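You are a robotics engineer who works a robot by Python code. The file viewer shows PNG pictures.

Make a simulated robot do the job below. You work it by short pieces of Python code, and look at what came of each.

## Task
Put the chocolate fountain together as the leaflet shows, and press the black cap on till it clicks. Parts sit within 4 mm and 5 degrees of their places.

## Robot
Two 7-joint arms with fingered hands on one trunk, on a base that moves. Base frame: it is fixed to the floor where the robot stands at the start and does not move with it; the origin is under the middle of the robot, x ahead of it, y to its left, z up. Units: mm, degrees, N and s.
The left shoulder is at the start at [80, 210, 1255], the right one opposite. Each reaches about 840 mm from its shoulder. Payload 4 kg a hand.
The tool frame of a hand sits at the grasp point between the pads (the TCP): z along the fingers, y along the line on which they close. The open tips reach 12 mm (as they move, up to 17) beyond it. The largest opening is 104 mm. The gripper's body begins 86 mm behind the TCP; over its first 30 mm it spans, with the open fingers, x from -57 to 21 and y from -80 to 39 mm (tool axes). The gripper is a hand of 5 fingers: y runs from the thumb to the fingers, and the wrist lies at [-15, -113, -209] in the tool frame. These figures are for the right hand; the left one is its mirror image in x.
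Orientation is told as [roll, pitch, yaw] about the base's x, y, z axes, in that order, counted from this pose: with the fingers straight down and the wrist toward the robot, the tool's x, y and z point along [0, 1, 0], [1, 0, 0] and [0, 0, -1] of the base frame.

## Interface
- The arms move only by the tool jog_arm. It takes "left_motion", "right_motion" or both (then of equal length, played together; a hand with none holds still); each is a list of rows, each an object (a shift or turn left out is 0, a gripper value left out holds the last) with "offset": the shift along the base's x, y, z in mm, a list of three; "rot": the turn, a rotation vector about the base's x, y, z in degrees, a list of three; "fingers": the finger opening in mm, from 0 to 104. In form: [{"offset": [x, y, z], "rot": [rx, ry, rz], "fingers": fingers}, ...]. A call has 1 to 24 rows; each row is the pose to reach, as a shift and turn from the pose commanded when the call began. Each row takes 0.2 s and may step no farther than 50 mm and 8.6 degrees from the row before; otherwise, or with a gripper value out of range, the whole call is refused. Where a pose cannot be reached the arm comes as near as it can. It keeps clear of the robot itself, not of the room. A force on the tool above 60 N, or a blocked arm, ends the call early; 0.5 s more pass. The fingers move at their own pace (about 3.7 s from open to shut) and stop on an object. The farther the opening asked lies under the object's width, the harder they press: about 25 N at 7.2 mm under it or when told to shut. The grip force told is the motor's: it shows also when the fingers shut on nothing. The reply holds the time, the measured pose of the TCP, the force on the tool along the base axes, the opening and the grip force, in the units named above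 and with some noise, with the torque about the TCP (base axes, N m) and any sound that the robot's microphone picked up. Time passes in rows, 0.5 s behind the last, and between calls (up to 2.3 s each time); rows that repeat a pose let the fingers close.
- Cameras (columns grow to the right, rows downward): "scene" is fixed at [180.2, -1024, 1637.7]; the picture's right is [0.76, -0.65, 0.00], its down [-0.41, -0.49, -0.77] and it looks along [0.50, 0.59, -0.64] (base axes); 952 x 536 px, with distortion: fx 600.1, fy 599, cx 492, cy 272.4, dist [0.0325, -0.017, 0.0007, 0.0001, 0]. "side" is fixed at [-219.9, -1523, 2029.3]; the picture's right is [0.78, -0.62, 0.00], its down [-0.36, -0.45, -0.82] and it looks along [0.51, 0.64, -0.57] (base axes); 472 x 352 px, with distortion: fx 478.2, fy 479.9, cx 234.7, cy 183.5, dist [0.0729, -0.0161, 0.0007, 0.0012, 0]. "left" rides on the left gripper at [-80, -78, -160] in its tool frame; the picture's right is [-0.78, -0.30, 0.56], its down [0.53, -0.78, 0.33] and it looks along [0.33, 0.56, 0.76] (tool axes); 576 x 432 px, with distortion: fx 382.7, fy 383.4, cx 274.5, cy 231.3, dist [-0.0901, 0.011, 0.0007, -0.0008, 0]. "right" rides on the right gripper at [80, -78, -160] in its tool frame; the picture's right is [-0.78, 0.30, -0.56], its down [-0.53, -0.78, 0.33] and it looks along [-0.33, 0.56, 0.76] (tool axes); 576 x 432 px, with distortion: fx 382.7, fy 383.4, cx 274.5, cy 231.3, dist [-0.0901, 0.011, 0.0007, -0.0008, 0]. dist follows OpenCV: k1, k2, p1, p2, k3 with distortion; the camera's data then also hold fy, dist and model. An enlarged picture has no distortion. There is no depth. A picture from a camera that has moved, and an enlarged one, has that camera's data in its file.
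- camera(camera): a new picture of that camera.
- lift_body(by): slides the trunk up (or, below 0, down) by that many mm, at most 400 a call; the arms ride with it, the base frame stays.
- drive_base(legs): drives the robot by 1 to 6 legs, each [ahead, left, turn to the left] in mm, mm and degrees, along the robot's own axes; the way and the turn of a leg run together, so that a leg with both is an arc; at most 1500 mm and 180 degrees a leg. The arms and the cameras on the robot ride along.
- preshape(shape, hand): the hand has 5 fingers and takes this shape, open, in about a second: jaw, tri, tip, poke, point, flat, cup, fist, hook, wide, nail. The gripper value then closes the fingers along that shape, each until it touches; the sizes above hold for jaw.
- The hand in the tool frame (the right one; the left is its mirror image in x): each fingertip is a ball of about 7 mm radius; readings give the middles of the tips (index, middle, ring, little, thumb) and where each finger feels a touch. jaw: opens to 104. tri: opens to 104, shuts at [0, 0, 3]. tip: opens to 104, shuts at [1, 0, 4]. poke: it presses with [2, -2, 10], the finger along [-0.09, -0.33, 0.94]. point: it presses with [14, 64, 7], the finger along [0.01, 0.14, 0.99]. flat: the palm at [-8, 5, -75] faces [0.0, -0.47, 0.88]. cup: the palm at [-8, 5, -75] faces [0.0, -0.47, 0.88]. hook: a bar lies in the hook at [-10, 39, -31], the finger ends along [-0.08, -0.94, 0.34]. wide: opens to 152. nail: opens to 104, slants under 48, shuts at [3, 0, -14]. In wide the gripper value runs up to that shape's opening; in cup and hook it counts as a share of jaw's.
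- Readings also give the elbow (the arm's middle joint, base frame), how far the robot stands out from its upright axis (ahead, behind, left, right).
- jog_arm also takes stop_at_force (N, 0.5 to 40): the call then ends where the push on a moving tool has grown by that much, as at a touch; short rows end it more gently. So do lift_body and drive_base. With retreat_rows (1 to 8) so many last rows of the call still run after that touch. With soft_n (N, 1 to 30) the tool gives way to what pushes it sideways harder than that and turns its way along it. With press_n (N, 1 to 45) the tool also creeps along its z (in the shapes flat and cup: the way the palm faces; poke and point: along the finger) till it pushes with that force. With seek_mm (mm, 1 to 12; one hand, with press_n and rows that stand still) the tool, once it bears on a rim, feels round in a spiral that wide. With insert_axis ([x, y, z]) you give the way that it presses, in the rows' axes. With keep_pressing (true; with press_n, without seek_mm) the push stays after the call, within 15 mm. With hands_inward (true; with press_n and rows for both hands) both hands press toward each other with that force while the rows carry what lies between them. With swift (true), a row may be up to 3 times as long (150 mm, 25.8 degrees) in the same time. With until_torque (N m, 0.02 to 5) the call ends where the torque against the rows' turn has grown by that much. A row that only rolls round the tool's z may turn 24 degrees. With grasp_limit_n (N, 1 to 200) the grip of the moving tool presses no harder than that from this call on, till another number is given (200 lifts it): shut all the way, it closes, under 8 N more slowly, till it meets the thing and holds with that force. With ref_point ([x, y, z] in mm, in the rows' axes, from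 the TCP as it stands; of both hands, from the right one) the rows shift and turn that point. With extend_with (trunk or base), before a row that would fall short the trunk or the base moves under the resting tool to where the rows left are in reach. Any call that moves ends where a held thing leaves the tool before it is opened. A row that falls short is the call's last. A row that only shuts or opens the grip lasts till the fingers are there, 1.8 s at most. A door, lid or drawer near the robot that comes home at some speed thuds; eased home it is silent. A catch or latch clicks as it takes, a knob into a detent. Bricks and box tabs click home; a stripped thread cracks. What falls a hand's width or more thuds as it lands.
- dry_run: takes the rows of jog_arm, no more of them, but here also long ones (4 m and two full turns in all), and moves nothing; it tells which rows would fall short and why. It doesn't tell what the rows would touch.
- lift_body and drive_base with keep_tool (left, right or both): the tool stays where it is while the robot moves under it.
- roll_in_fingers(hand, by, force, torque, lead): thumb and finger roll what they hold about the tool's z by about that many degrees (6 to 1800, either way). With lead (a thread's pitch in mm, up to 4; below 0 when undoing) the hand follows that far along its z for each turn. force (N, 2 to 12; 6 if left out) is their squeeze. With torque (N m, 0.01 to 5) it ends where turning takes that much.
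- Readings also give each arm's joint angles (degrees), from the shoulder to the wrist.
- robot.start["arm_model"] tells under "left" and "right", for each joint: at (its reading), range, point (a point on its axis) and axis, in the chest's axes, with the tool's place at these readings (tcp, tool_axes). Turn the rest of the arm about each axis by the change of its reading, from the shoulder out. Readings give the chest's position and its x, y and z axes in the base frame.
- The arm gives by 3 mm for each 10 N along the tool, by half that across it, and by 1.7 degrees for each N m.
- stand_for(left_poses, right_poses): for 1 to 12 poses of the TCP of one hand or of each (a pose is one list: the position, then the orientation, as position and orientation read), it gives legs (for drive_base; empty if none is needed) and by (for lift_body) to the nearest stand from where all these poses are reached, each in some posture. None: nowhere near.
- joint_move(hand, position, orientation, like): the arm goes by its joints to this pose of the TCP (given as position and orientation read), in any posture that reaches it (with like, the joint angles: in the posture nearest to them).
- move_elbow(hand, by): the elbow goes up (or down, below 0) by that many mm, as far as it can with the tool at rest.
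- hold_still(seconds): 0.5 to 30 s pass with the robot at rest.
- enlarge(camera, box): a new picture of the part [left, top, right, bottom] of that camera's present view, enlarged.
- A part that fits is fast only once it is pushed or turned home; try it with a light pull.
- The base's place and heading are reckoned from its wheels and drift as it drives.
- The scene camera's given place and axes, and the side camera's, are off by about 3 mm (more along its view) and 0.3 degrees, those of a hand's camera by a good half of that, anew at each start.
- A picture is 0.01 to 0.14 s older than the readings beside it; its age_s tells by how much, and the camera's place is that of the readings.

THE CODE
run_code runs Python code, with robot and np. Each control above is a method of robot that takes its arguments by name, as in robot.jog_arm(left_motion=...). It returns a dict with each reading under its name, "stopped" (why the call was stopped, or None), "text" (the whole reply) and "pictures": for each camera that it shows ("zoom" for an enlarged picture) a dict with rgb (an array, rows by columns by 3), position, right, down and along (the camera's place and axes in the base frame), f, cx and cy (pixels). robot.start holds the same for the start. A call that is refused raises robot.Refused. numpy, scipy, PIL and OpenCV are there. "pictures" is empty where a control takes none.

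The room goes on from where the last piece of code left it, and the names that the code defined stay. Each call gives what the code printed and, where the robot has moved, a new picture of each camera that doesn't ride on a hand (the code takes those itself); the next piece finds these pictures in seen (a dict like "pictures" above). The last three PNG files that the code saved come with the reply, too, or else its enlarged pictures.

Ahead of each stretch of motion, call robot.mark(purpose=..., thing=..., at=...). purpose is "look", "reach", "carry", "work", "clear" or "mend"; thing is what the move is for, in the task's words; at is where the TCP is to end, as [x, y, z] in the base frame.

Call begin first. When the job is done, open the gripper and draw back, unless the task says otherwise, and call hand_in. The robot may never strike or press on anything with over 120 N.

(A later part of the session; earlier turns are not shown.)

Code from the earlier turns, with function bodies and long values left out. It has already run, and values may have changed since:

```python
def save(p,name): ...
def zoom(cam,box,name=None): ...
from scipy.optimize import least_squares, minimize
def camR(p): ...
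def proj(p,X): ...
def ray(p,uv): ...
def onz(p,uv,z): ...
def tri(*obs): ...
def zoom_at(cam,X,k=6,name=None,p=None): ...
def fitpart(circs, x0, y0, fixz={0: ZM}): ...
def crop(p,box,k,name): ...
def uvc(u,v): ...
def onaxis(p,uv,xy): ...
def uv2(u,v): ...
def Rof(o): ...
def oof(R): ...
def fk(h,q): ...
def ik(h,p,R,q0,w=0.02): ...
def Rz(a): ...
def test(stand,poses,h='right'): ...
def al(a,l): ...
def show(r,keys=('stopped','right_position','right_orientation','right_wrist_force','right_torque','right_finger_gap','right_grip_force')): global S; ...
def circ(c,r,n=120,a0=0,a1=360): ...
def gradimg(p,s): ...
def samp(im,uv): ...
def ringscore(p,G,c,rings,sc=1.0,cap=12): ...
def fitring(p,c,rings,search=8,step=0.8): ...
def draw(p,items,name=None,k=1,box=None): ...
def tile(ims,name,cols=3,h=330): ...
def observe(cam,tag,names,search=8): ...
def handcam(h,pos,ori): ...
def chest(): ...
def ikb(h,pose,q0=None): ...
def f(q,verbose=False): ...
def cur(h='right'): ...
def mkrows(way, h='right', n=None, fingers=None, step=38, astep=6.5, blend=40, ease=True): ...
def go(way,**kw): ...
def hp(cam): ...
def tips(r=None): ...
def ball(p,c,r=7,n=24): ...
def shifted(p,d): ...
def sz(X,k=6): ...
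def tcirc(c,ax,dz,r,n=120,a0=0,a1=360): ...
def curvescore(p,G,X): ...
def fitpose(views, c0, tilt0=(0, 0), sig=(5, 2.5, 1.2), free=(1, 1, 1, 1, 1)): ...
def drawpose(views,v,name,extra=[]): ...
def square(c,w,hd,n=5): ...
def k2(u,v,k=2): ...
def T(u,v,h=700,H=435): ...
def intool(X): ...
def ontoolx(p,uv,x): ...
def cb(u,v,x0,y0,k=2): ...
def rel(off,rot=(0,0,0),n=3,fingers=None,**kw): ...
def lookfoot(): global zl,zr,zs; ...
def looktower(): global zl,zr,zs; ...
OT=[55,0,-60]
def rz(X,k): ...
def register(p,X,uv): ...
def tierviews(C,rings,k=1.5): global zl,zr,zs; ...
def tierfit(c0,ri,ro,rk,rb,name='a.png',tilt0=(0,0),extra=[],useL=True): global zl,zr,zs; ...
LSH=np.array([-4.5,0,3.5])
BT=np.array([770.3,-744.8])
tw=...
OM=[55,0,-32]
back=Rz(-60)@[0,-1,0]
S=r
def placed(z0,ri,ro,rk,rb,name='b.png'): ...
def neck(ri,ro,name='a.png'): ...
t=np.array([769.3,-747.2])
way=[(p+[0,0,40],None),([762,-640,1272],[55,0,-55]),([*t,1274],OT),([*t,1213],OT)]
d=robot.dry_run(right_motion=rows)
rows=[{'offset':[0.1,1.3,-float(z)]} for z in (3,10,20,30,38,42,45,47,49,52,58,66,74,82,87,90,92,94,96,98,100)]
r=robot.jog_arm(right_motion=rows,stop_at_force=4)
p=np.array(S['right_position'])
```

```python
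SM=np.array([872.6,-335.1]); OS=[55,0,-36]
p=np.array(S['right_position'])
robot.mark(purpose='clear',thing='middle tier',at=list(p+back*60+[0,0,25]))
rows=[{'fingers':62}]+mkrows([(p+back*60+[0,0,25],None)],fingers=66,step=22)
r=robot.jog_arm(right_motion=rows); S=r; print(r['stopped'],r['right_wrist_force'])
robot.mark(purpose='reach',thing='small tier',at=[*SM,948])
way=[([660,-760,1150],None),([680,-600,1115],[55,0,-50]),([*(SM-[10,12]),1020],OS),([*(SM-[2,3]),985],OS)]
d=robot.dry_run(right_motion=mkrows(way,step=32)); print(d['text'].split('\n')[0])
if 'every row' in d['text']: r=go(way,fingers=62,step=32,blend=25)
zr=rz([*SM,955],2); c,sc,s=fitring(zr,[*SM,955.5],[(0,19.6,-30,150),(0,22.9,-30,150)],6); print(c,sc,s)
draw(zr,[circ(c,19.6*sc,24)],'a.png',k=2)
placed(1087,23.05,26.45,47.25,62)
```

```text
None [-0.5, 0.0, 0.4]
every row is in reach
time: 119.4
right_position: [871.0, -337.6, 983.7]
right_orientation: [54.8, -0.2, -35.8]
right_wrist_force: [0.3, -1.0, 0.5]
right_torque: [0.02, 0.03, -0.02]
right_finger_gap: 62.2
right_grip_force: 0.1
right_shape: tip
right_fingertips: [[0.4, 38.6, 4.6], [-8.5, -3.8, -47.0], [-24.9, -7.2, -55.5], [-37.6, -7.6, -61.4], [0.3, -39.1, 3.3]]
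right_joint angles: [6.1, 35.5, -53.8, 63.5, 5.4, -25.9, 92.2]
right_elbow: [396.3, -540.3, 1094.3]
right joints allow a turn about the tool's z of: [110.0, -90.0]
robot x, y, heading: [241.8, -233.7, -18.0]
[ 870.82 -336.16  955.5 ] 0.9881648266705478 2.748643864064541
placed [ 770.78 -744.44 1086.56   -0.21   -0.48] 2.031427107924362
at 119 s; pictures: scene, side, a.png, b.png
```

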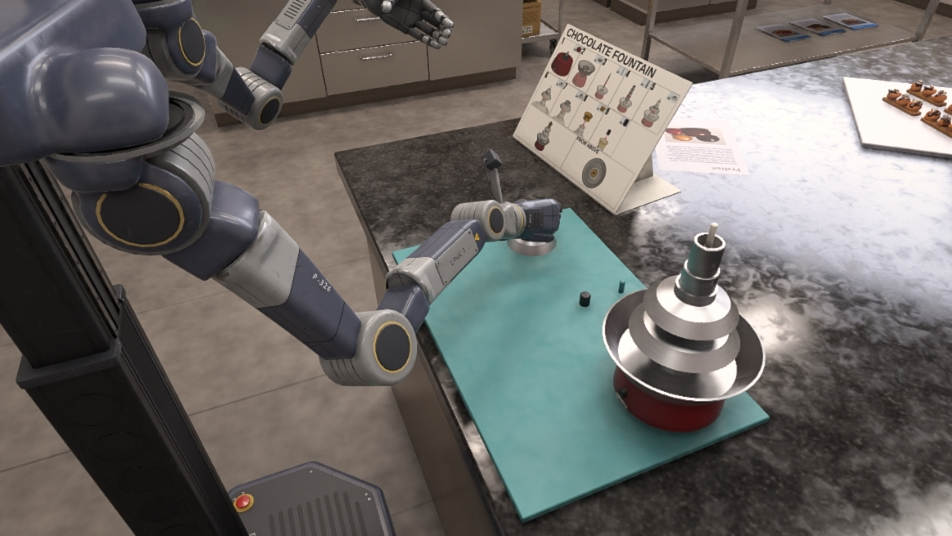

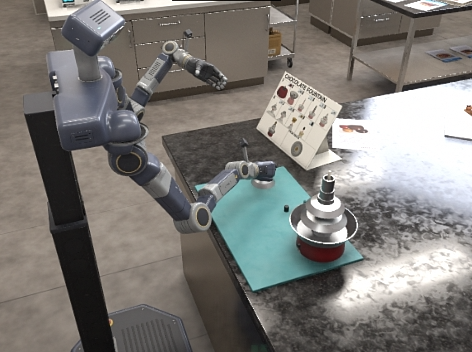

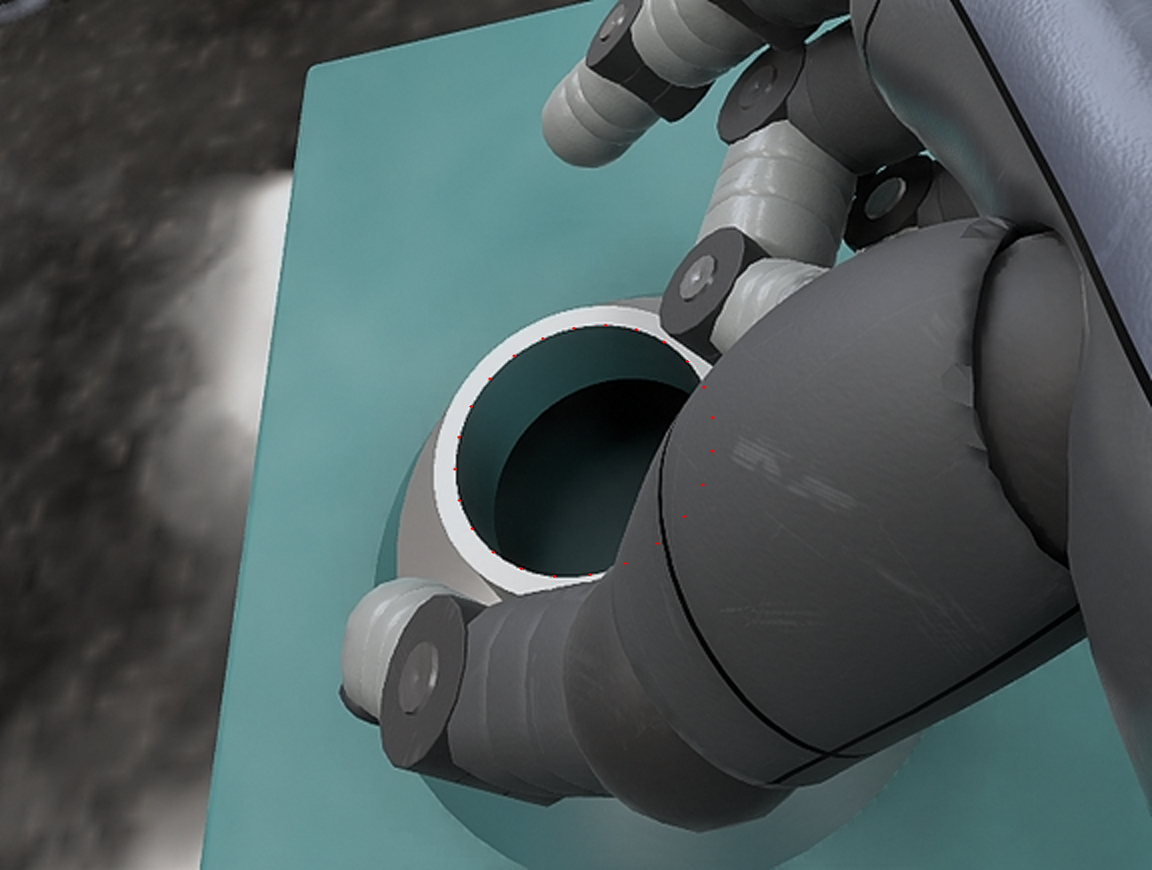

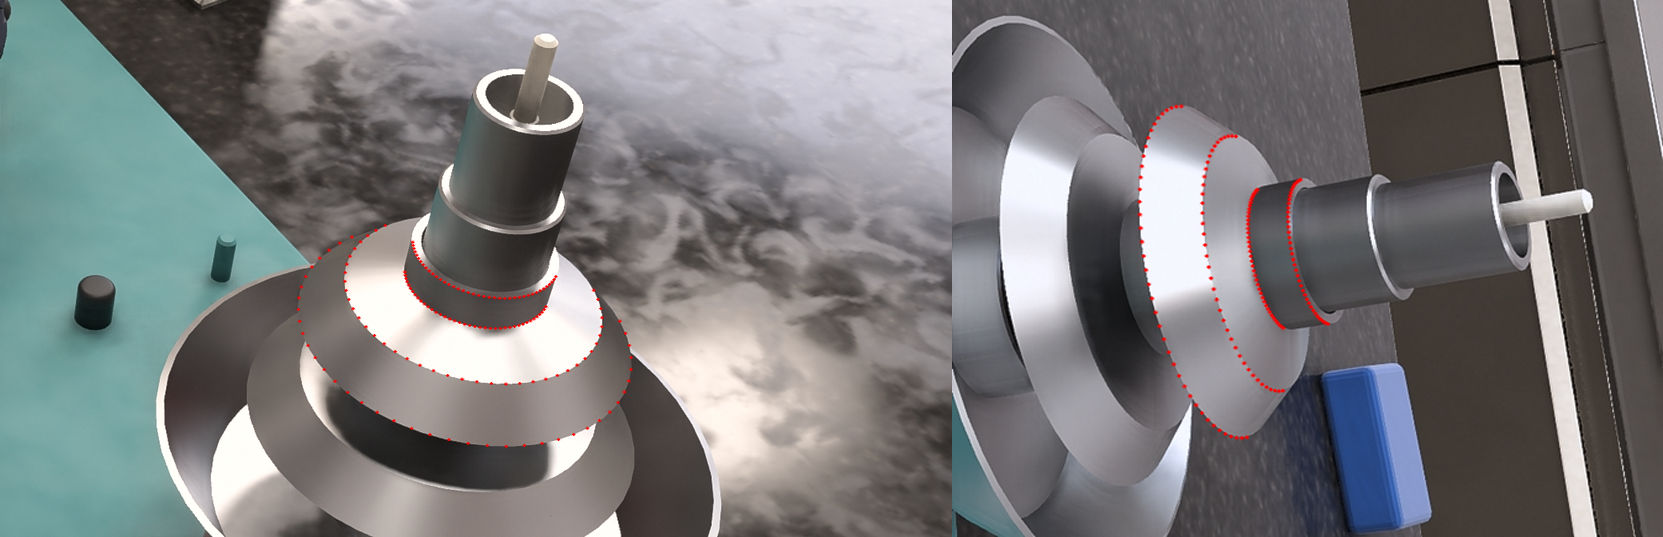

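```python
rows=mkrows([([871.2,-337.0,948.4],OS)],step=13,fingers=55)
rows+= [dict(rows[-1],fingers=51),dict(rows[-1],fingers=25)]
r=robot.jog_arm(right_motion=rows); show(r); PICK=np.array(S['right_position'])
neck(19.6,22.9)
```

```text
time: 121.8
right_position: [870.8, -336.7, 949.5]
right_orientation: [55.0, 0.0, -36.1]
right_wrist_force: [-0.9, -0.1, -0.5]
right_mean force: [-0.09, -0.01, 0.14]
right_torque: [0.03, -0.02, -0.01]
right_finger_gap: 38.7
right_grip_force: 15.9
right_shape: tip
right_fingertips: [[0.9, 25.6, 4.0], [-9.4, -4.2, -53.4], [-24.5, -7.1, -61.0], [-36.2, -6.8, -67.4], [0.3, -27.5, 2.9]]
right_touch: [[1.1, 21.9, 5.0], -, -, -, [1.0, -22.3, 2.5]]
right_joint angles: [3.1, 34.0, -51.1, 57.1, 2.1, -20.0, 94.0]
right_elbow: [394.2, -528.5, 1087.4]
right joints allow a turn about the tool's z of: [100.0, -70.0]
robot x, y, heading: [241.8, -233.7, -18.0]
neck [-1.29 -1.71  8.  ] 0.9760953314801232 2.6139019427205783
at 122 s; pictures: scene, side, a.png
```

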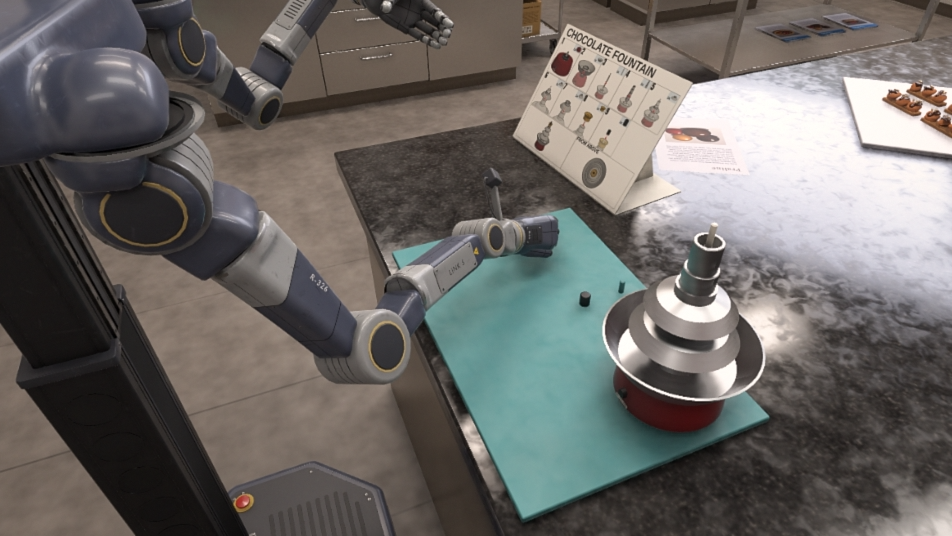

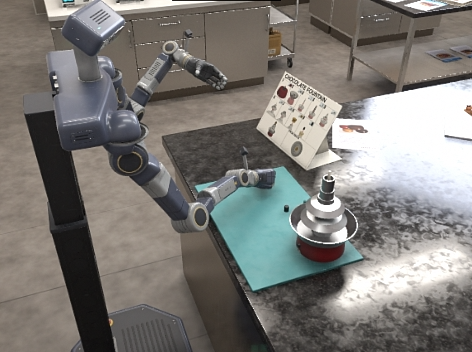

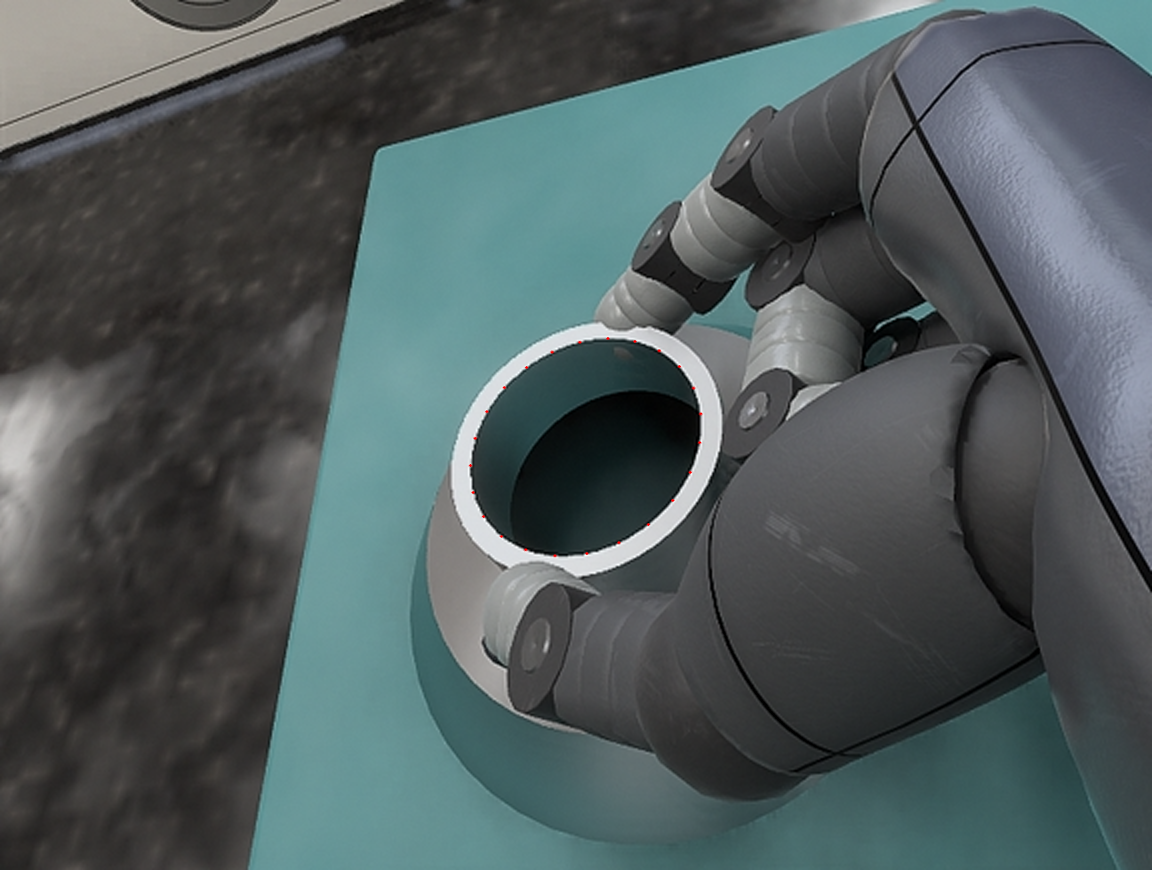

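```python
t=np.array([769.8,-745.3]); p=np.array(S['right_position'])
robot.mark(purpose='carry',thing='small tier',at=[*t,1165])
way=[(p+[0,0,40],None),([795,-650,1272],[55,0,-55]),([*t,1274],OT),([*t,1214],OT)]
rows=mkrows(way,step=32,blend=30); d=robot.dry_run(right_motion=rows); print(len(rows),d['text'].split('\n')[0])
if 'every row' in d['text']:
    r=robot.jog_arm(right_motion=rows); show(r)
    p=np.array(S['right_position'])
    v=tierfit(p+[0.5,1,-33],19.6,22.9,38.35,49.8,extra=tw)
    print('neck centre - tower',v[:2]+np.radians(v[3:])*25-BT)
    zr=rz([*BT,1205],3)
    c1,sc,s=fitring(zr,[*BT,1197.5],[(0,15,-70,110)],5); print(c1,sc,s)
    c2,sc,s=fitring(zr,[*BT,p[2]+7],[(0,19.6,-70,160),(0,22.9,-70,160)],6); print(c2,sc,s,c2-c1)
    draw(zr,[circ(c1,15,24),circ(c2,19.6,24)],'b.png',k=2)
```

```text
21 every row is in reach
time: 126.9
right_position: [768.9, -745.9, 1214.6]
right_orientation: [55.0, 0.1, -60.2]
right_wrist_force: [1.1, -0.7, -0.7]
right_torque: [0.01, 0.04, 0.02]
right_finger_gap: 38.4
right_grip_force: 16.2
right_shape: tip
right_fingertips: [[0.9, 25.6, 4.0], [-7.8, -2.0, -58.8], [-25.1, -5.3, -64.7], [-37.3, -6.6, -69.1], [0.3, -27.5, 2.9]]
right_touch: [[0.8, 21.5, 4.3], -, -, -, [0.1, -21.5, 3.5]]
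right_joint angles: [51.7, 51.9, -41.3, 85.9, 43.6, -60.3, 62.2]
right_elbow: [317.9, -674.7, 1143.7]
right joints allow a turn about the tool's z of: [120.0, -120.0]
robot x, y, heading: [241.8, -233.7, -18.0]
tier [ 772.46 -741.49 1181.88   -0.85    0.28] 1.14 rel TCP [  3.56   4.41 -32.72]
neck centre - tower [1.79 3.43]
[ 771.6 -746.1 1197.5] 1.0064355310857107 1.3613389575358028
[ 767.16 -744.67 1221.6 ] 0.984705847749594 2.436574457748646 [-4.44  1.43 24.1 ]
at 127 s; pictures: scene, side, a.png, b.png
```

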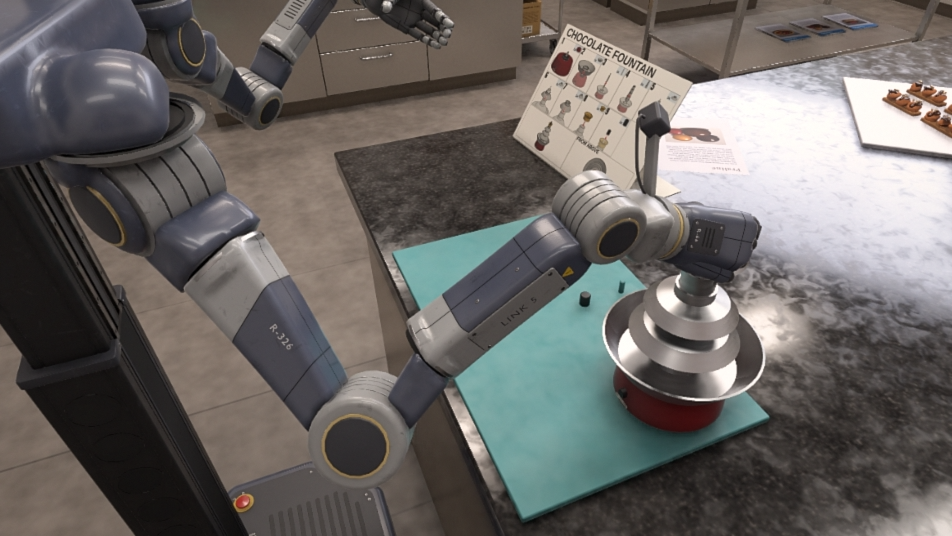

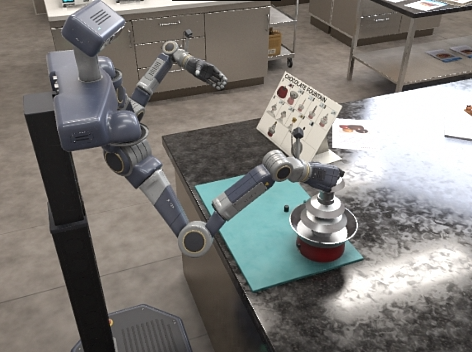

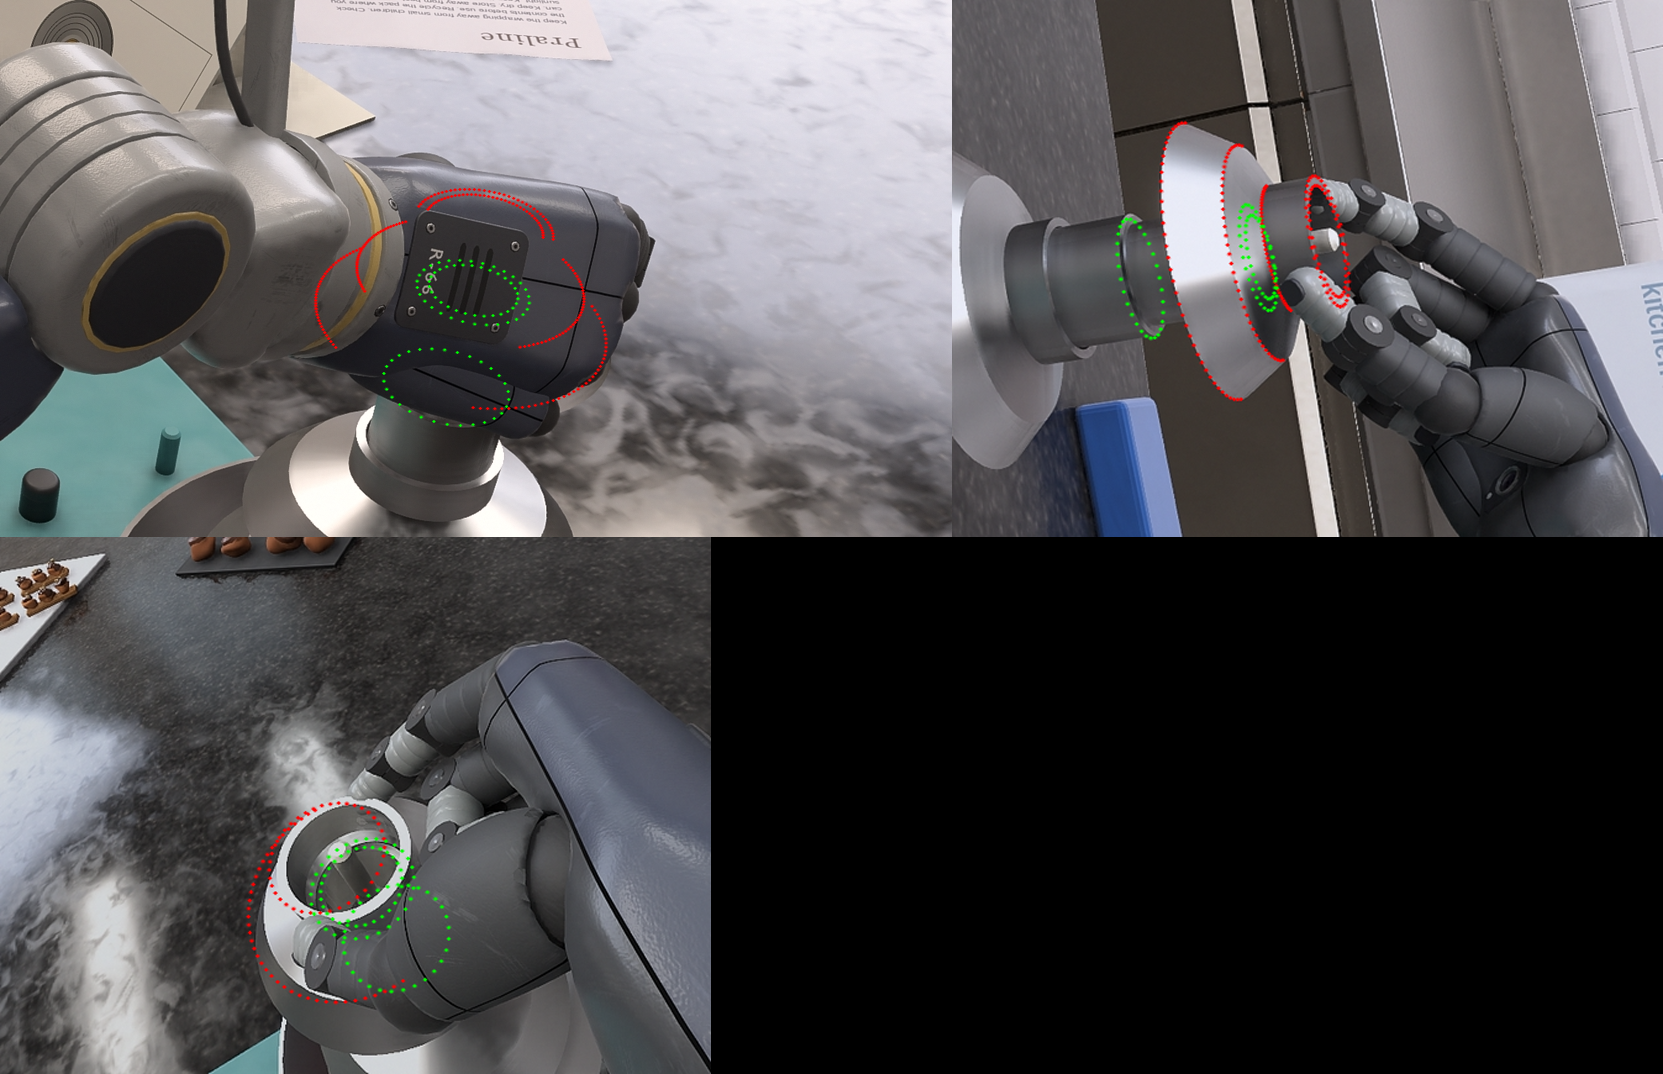

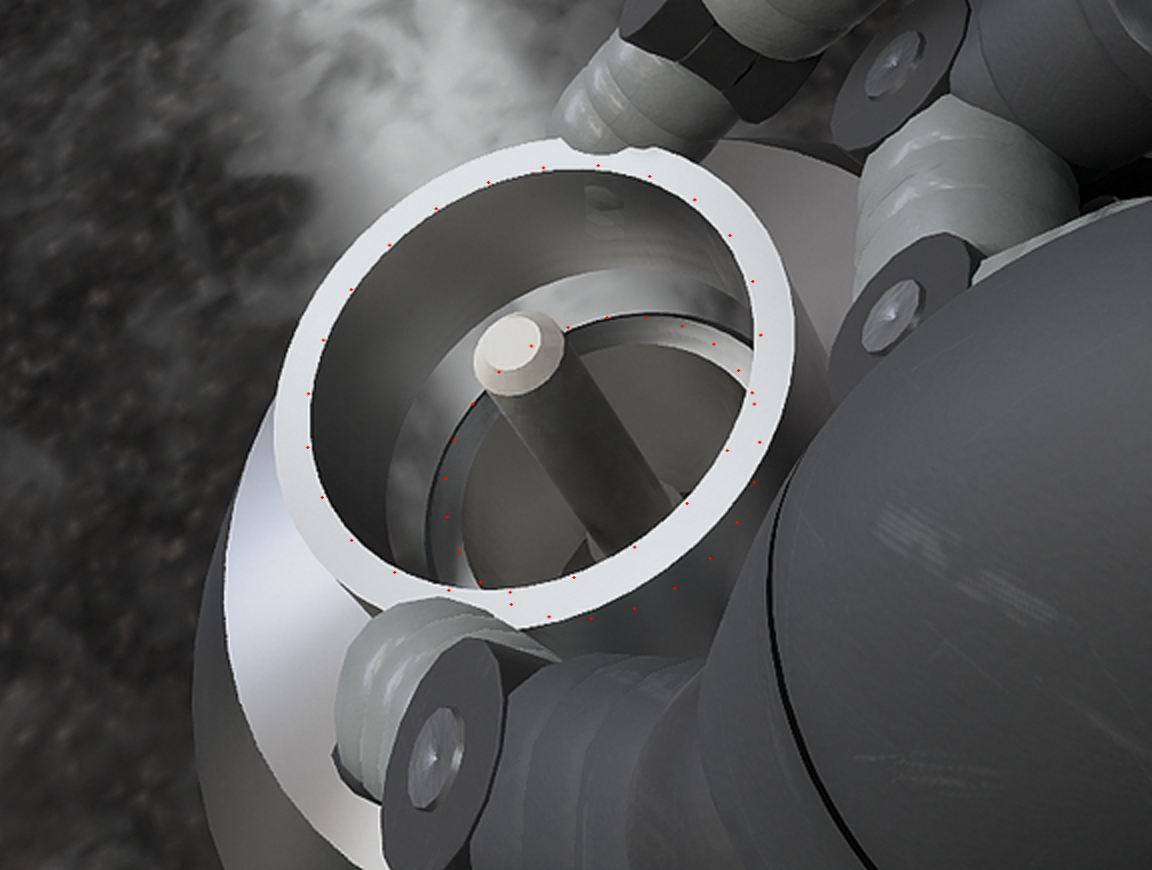

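```python
def fitc(p,pts,z,r=None):
    Q=np.array([onz(p,uv,z)[:2] for uv in pts])
    if r is None:
        s=least_squares(lambda v:np.linalg.norm(Q-v[:2],axis=1)-v[2],[*BT,15]); return s.x
    return least_squares(lambda v:np.linalg.norm(Q-v,axis=1)-r,BT).x
ct=fitc(zr,[k2(*q) for q in [(462,510),(640,343),(720,367),(500,413),(476,575)]],1197.5,14.85); print('tower',ct,'tip',onz(zr,k2(514,342),1223.5))
cb_=fitc(zr,[k2(*q) for q in [(386,490),(620,268),(720,296),(430,378),(520,297)]],p[2]+7-16,19.3); print('neck bottom',cb_,'top',c2)
zl=shifted(zoom_at('left',[*BT,1195],6),LSH); draw(zl,[],'a.png',k=3,box=[120,80,460,360])
```

```text
tower [ 768.19 -745.22] tip [ 768.34 -745.06 1223.5 ]
neck bottom [ 766.78 -744.34] top [ 767.16 -744.67 1221.6 ]
at 127 s; pictures: a.png
```

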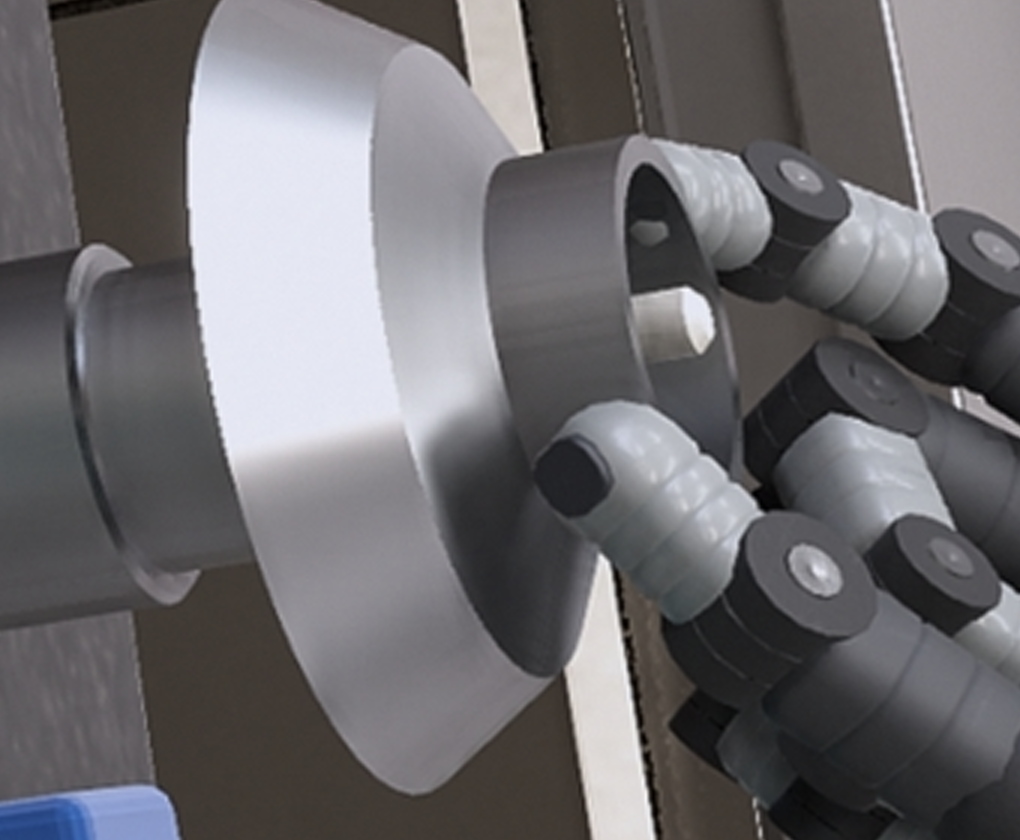

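```python
rows=[{'offset':[0.9,-0.7,-float(z)]} for z in (2,4,6,8,10,13,18,24,30,36,42,45,48,50,52,54,56,58)]
r=robot.jog_arm(right_motion=rows,stop_at_force=4); show(r)
p=np.array(S['right_position'])
v=tierfit(p+[0.5,1,-33],19.6,22.9,38.35,49.8,extra=tw)
```

```text
time: 130.8
right_position: [771.1, -746.5, 1165.8]
right_orientation: [55.3, 0.0, -60.1]
right_wrist_force: [-0.6, 0.6, 2.5]
right_torque: [0.01, 0.0, -0.04]
right_finger_gap: 38.3
right_grip_force: 15.7
right_shape: tip
right_fingertips: [[0.9, 25.6, 4.0], [-7.8, -2.0, -58.8], [-24.7, -4.0, -65.2], [-37.3, -6.6, -69.1], [0.7, -26.6, 2.9]]
right_touch: [[0.9, 22.0, 4.5], -, -, -, [1.8, -21.9, 3.0]]
right_joint angles: [51.9, 45.8, -42.1, 84.1, 42.1, -54.9, 58.0]
right_elbow: [308.8, -655.9, 1125.4]
right joints allow a turn about the tool's z of: [130.0, -120.0]
robot x, y, heading: [241.8, -233.7, -18.0]
stopped in row 16 (right hand): the force on the tool changed by as much as was asked; the commanded pose now lies on the row's line, as far along as the tool got
tier [ 772.89 -745.23 1134.38    0.05    0.66] 1.14 rel TCP [  1.79   1.27 -31.42]
at 131 s; pictures: scene, side, a.png
```

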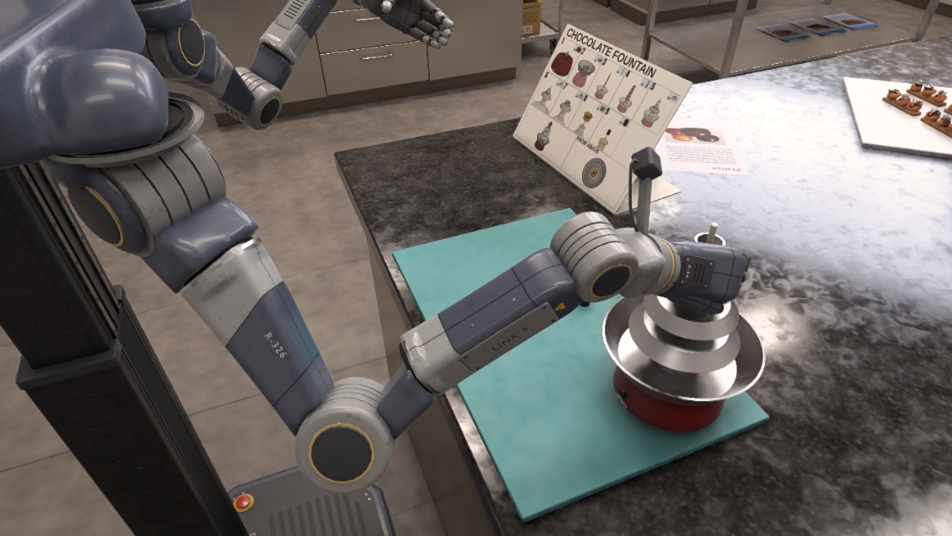

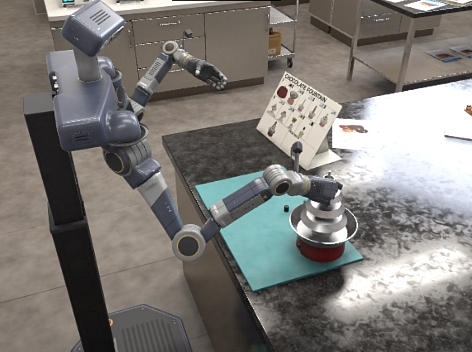

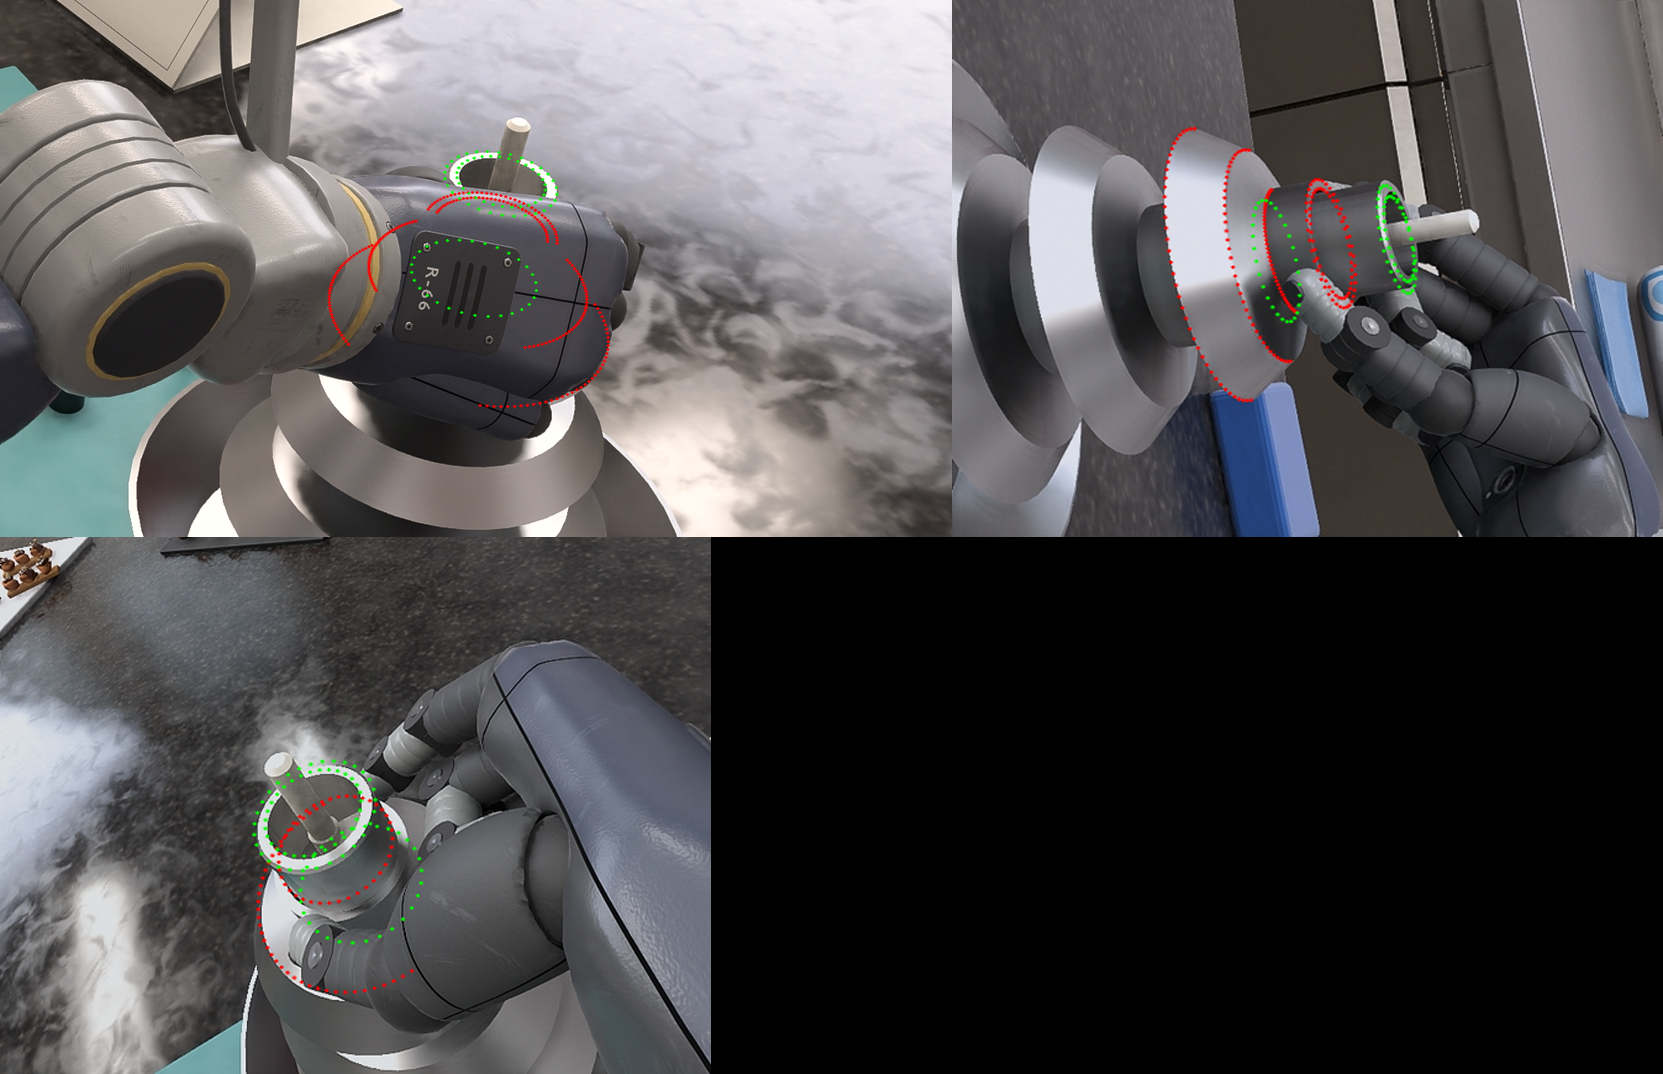

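```python
CR=np.array([841.2,-612.3]); OC=[-30,0,-5]
p=np.array(S['right_position'])
robot.mark(purpose='clear',thing='small tier',at=list(p+back*55+[0,0,25]))
rows=[{'fingers':56}]+mkrows([(p+back*55+[0,0,25],None)],fingers=70,step=22)
r=robot.jog_arm(right_motion=rows); S=r; print(r['stopped'],r['right_wrist_force'])
robot.mark(purpose='reach',thing='crown',at=[*CR,938])
way=[([675,-755,1195],[50,0,-57]),([700,-620,1170],[12,0,-32]),([*(CR+[-5,25]),1060],OC),([*(CR+[0,3]),975],OC)]
rows=mkrows(way,step=32,blend=25,fingers=74,astep=7); d=robot.dry_run(right_motion=rows); print(len(rows),d['text'].split('\n')[0])
print([np.round(a) for a in ikb('right',[*CR,938]+OC)])
if 'every row' in d['text']:
    r=robot.jog_arm(right_motion=rows); show(r)
    zr=rz([*CR,945],2); c,sc,s=fitring(zr,[*CR,939.7],[(0,29.2),(0,25.65)],6); print(c,sc,s)
    zs=sz([*CR,960],6)
    tile([draw(zr,[circ(c,29.2*sc,24)]),draw(zs,[(ball(zs,t),(0,255,0)) for t in tips()[[0,4]]])],'a.png',2,537)
    placed(1133,19.6,22.9,38.35,49.8)
```

```text
None [-0.2, -0.1, -0.4]
19 every row is in reach
[array([ 10.,  51., -57.,  48.,   0., -57.,  20.]), np.float64(0.0), np.float64(46.0), array([ 443., -577., 1145.]), array([ 736., -511., 1127.])]
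time: 137.6
right_position: [841.6, -609.2, 973.0]
right_orientation: [-29.8, 0.0, -5.0]
right_wrist_force: [-0.1, 0.1, 0.4]
right_torque: [-0.02, 0.01, -0.01]
right_finger_gap: 74.2
right_grip_force: 0.1
right_shape: tip
right_fingertips: [[-0.3, 44.2, 3.7], [-8.1, -4.2, -47.8], [-25.8, -6.8, -54.9], [-36.3, -8.4, -62.0], [-0.1, -44.2, 2.7]]
right_joint angles: [17.1, 63.4, -82.7, 54.4, 19.4, -60.6, 30.7]
right_elbow: [459.1, -625.4, 1208.3]
right joints allow a turn about the tool's z of: [60.0, -70.0]
robot x, y, heading: [241.8, -233.7, -18.0]
[ 844.49 -612.02  939.7 ] 1.011750038751799 1.8747326167121336
placed [ 771.55 -744.66 1132.76   -0.2    -0.64] 2.0049278034614213
at 138 s; pictures: scene, side, a.png, b.png
```

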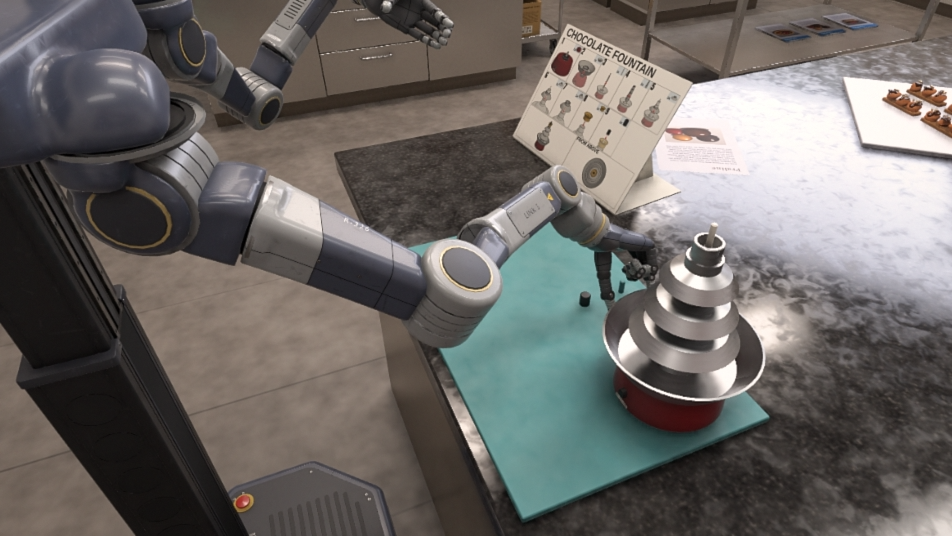

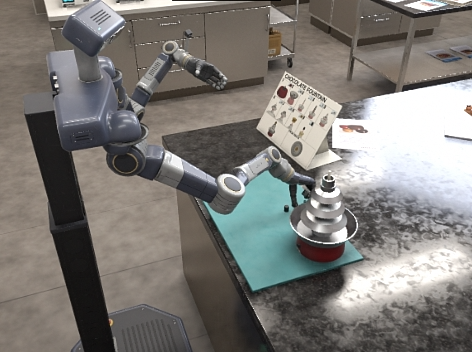

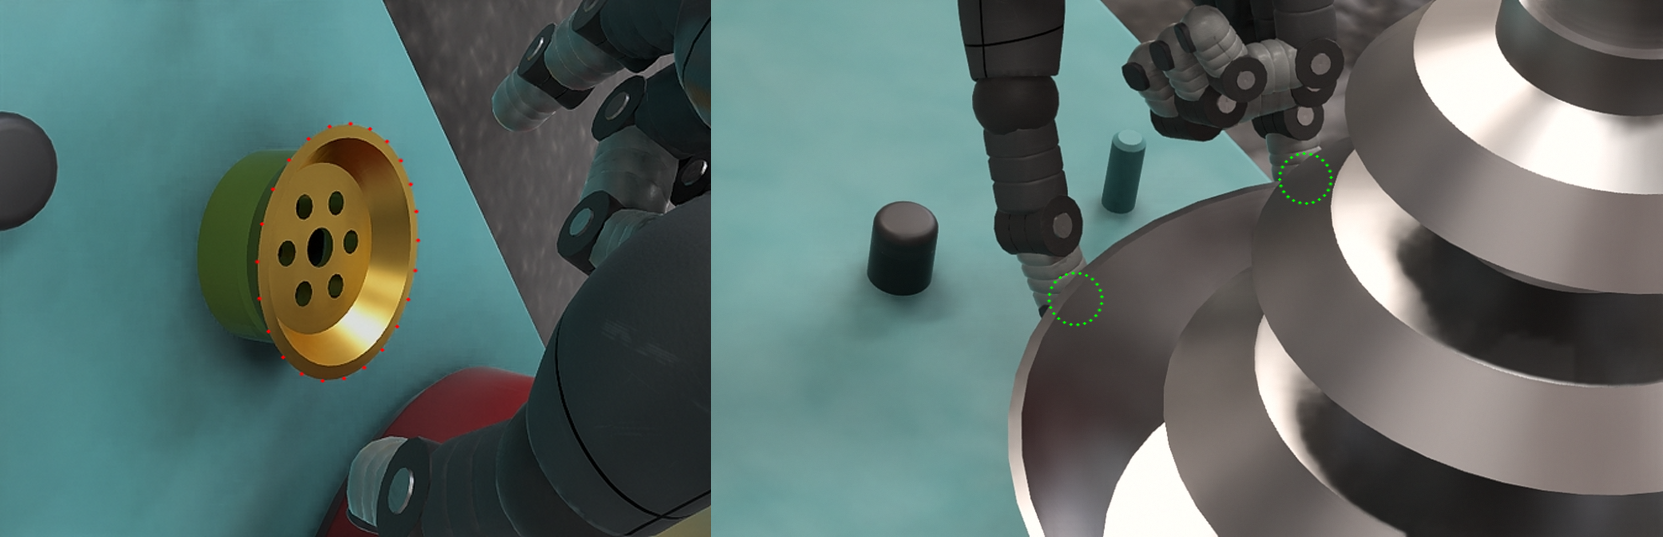

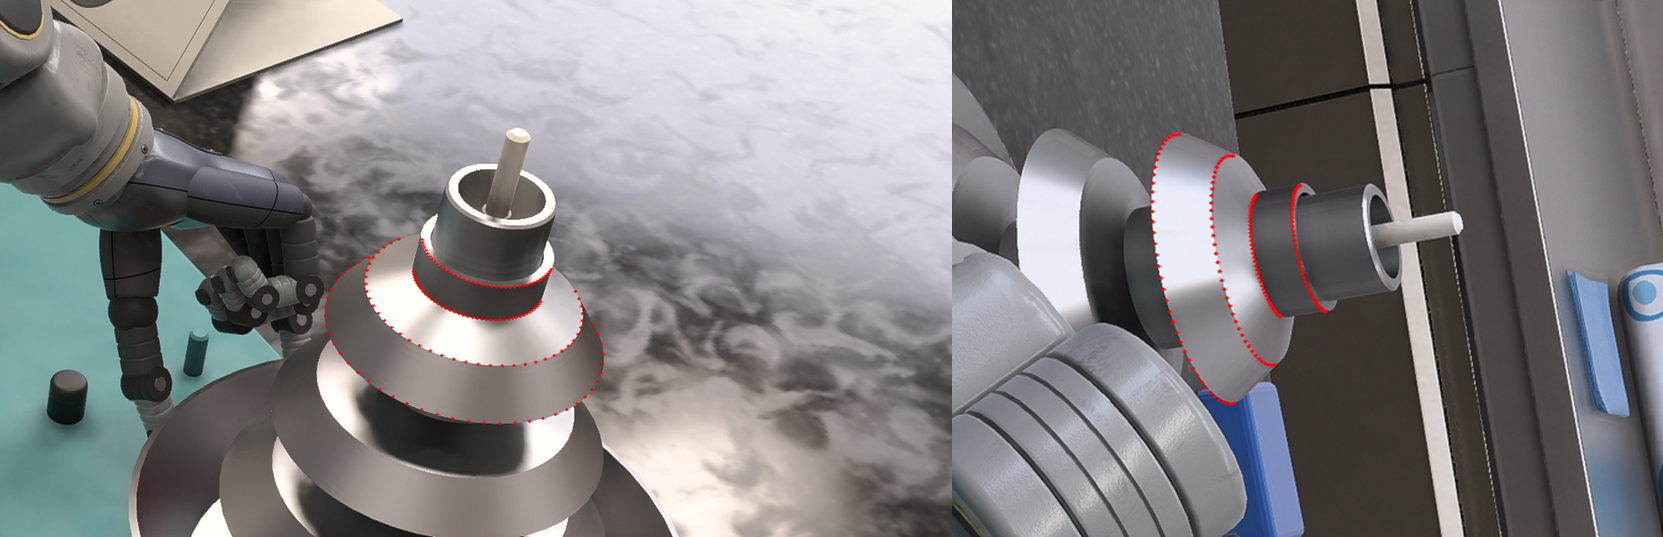

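```python
r=go([([843.4,-611.9,938.5],OC)],step=8,fingers=66,stop_at_force=3)
zr=rz([*CR,940],2); c,sc,s=fitring(zr,[*CR,939.7],[(0,29.2),(0,25.65)],6); print(c,sc,s)
zl=shifted(zoom_at('left',[*CR,940],6),LSH)
tile([draw(zr,[circ(c,29.2*sc,24)]+[(ball(zr,t),(0,255,0)) for t in tips()[[0,4]]],k=2),draw(zl,[],k=2)],'a.png',2,650)
```

```text
time: 139.5
right_position: [844.3, -611.7, 938.5]
right_orientation: [-29.8, 0.0, -5.0]
right_wrist_force: [0.0, 0.0, 0.2]
right_torque: [0.0, -0.02, 0.01]
right_finger_gap: 67.5
right_grip_force: 0.2
right_shape: tip
right_fingertips: [[0.5, 40.2, 3.8], [-8.0, -3.9, -47.4], [-25.8, -6.8, -54.9], [-36.3, -8.4, -62.0], [-0.4, -41.2, 3.0]]
right_joint angles: [15.1, 61.4, -84.4, 48.6, 18.1, -55.4, 32.9]
right_elbow: [461.9, -616.6, 1195.9]
right joints allow a turn about the tool's z of: [60.0, -60.0]
robot x, y, heading: [241.8, -233.7, -18.0]
[ 842.84 -607.32  939.7 ] 0.9888385334524785 2.0570843700909545
at 140 s; pictures: scene, side, a.png
```

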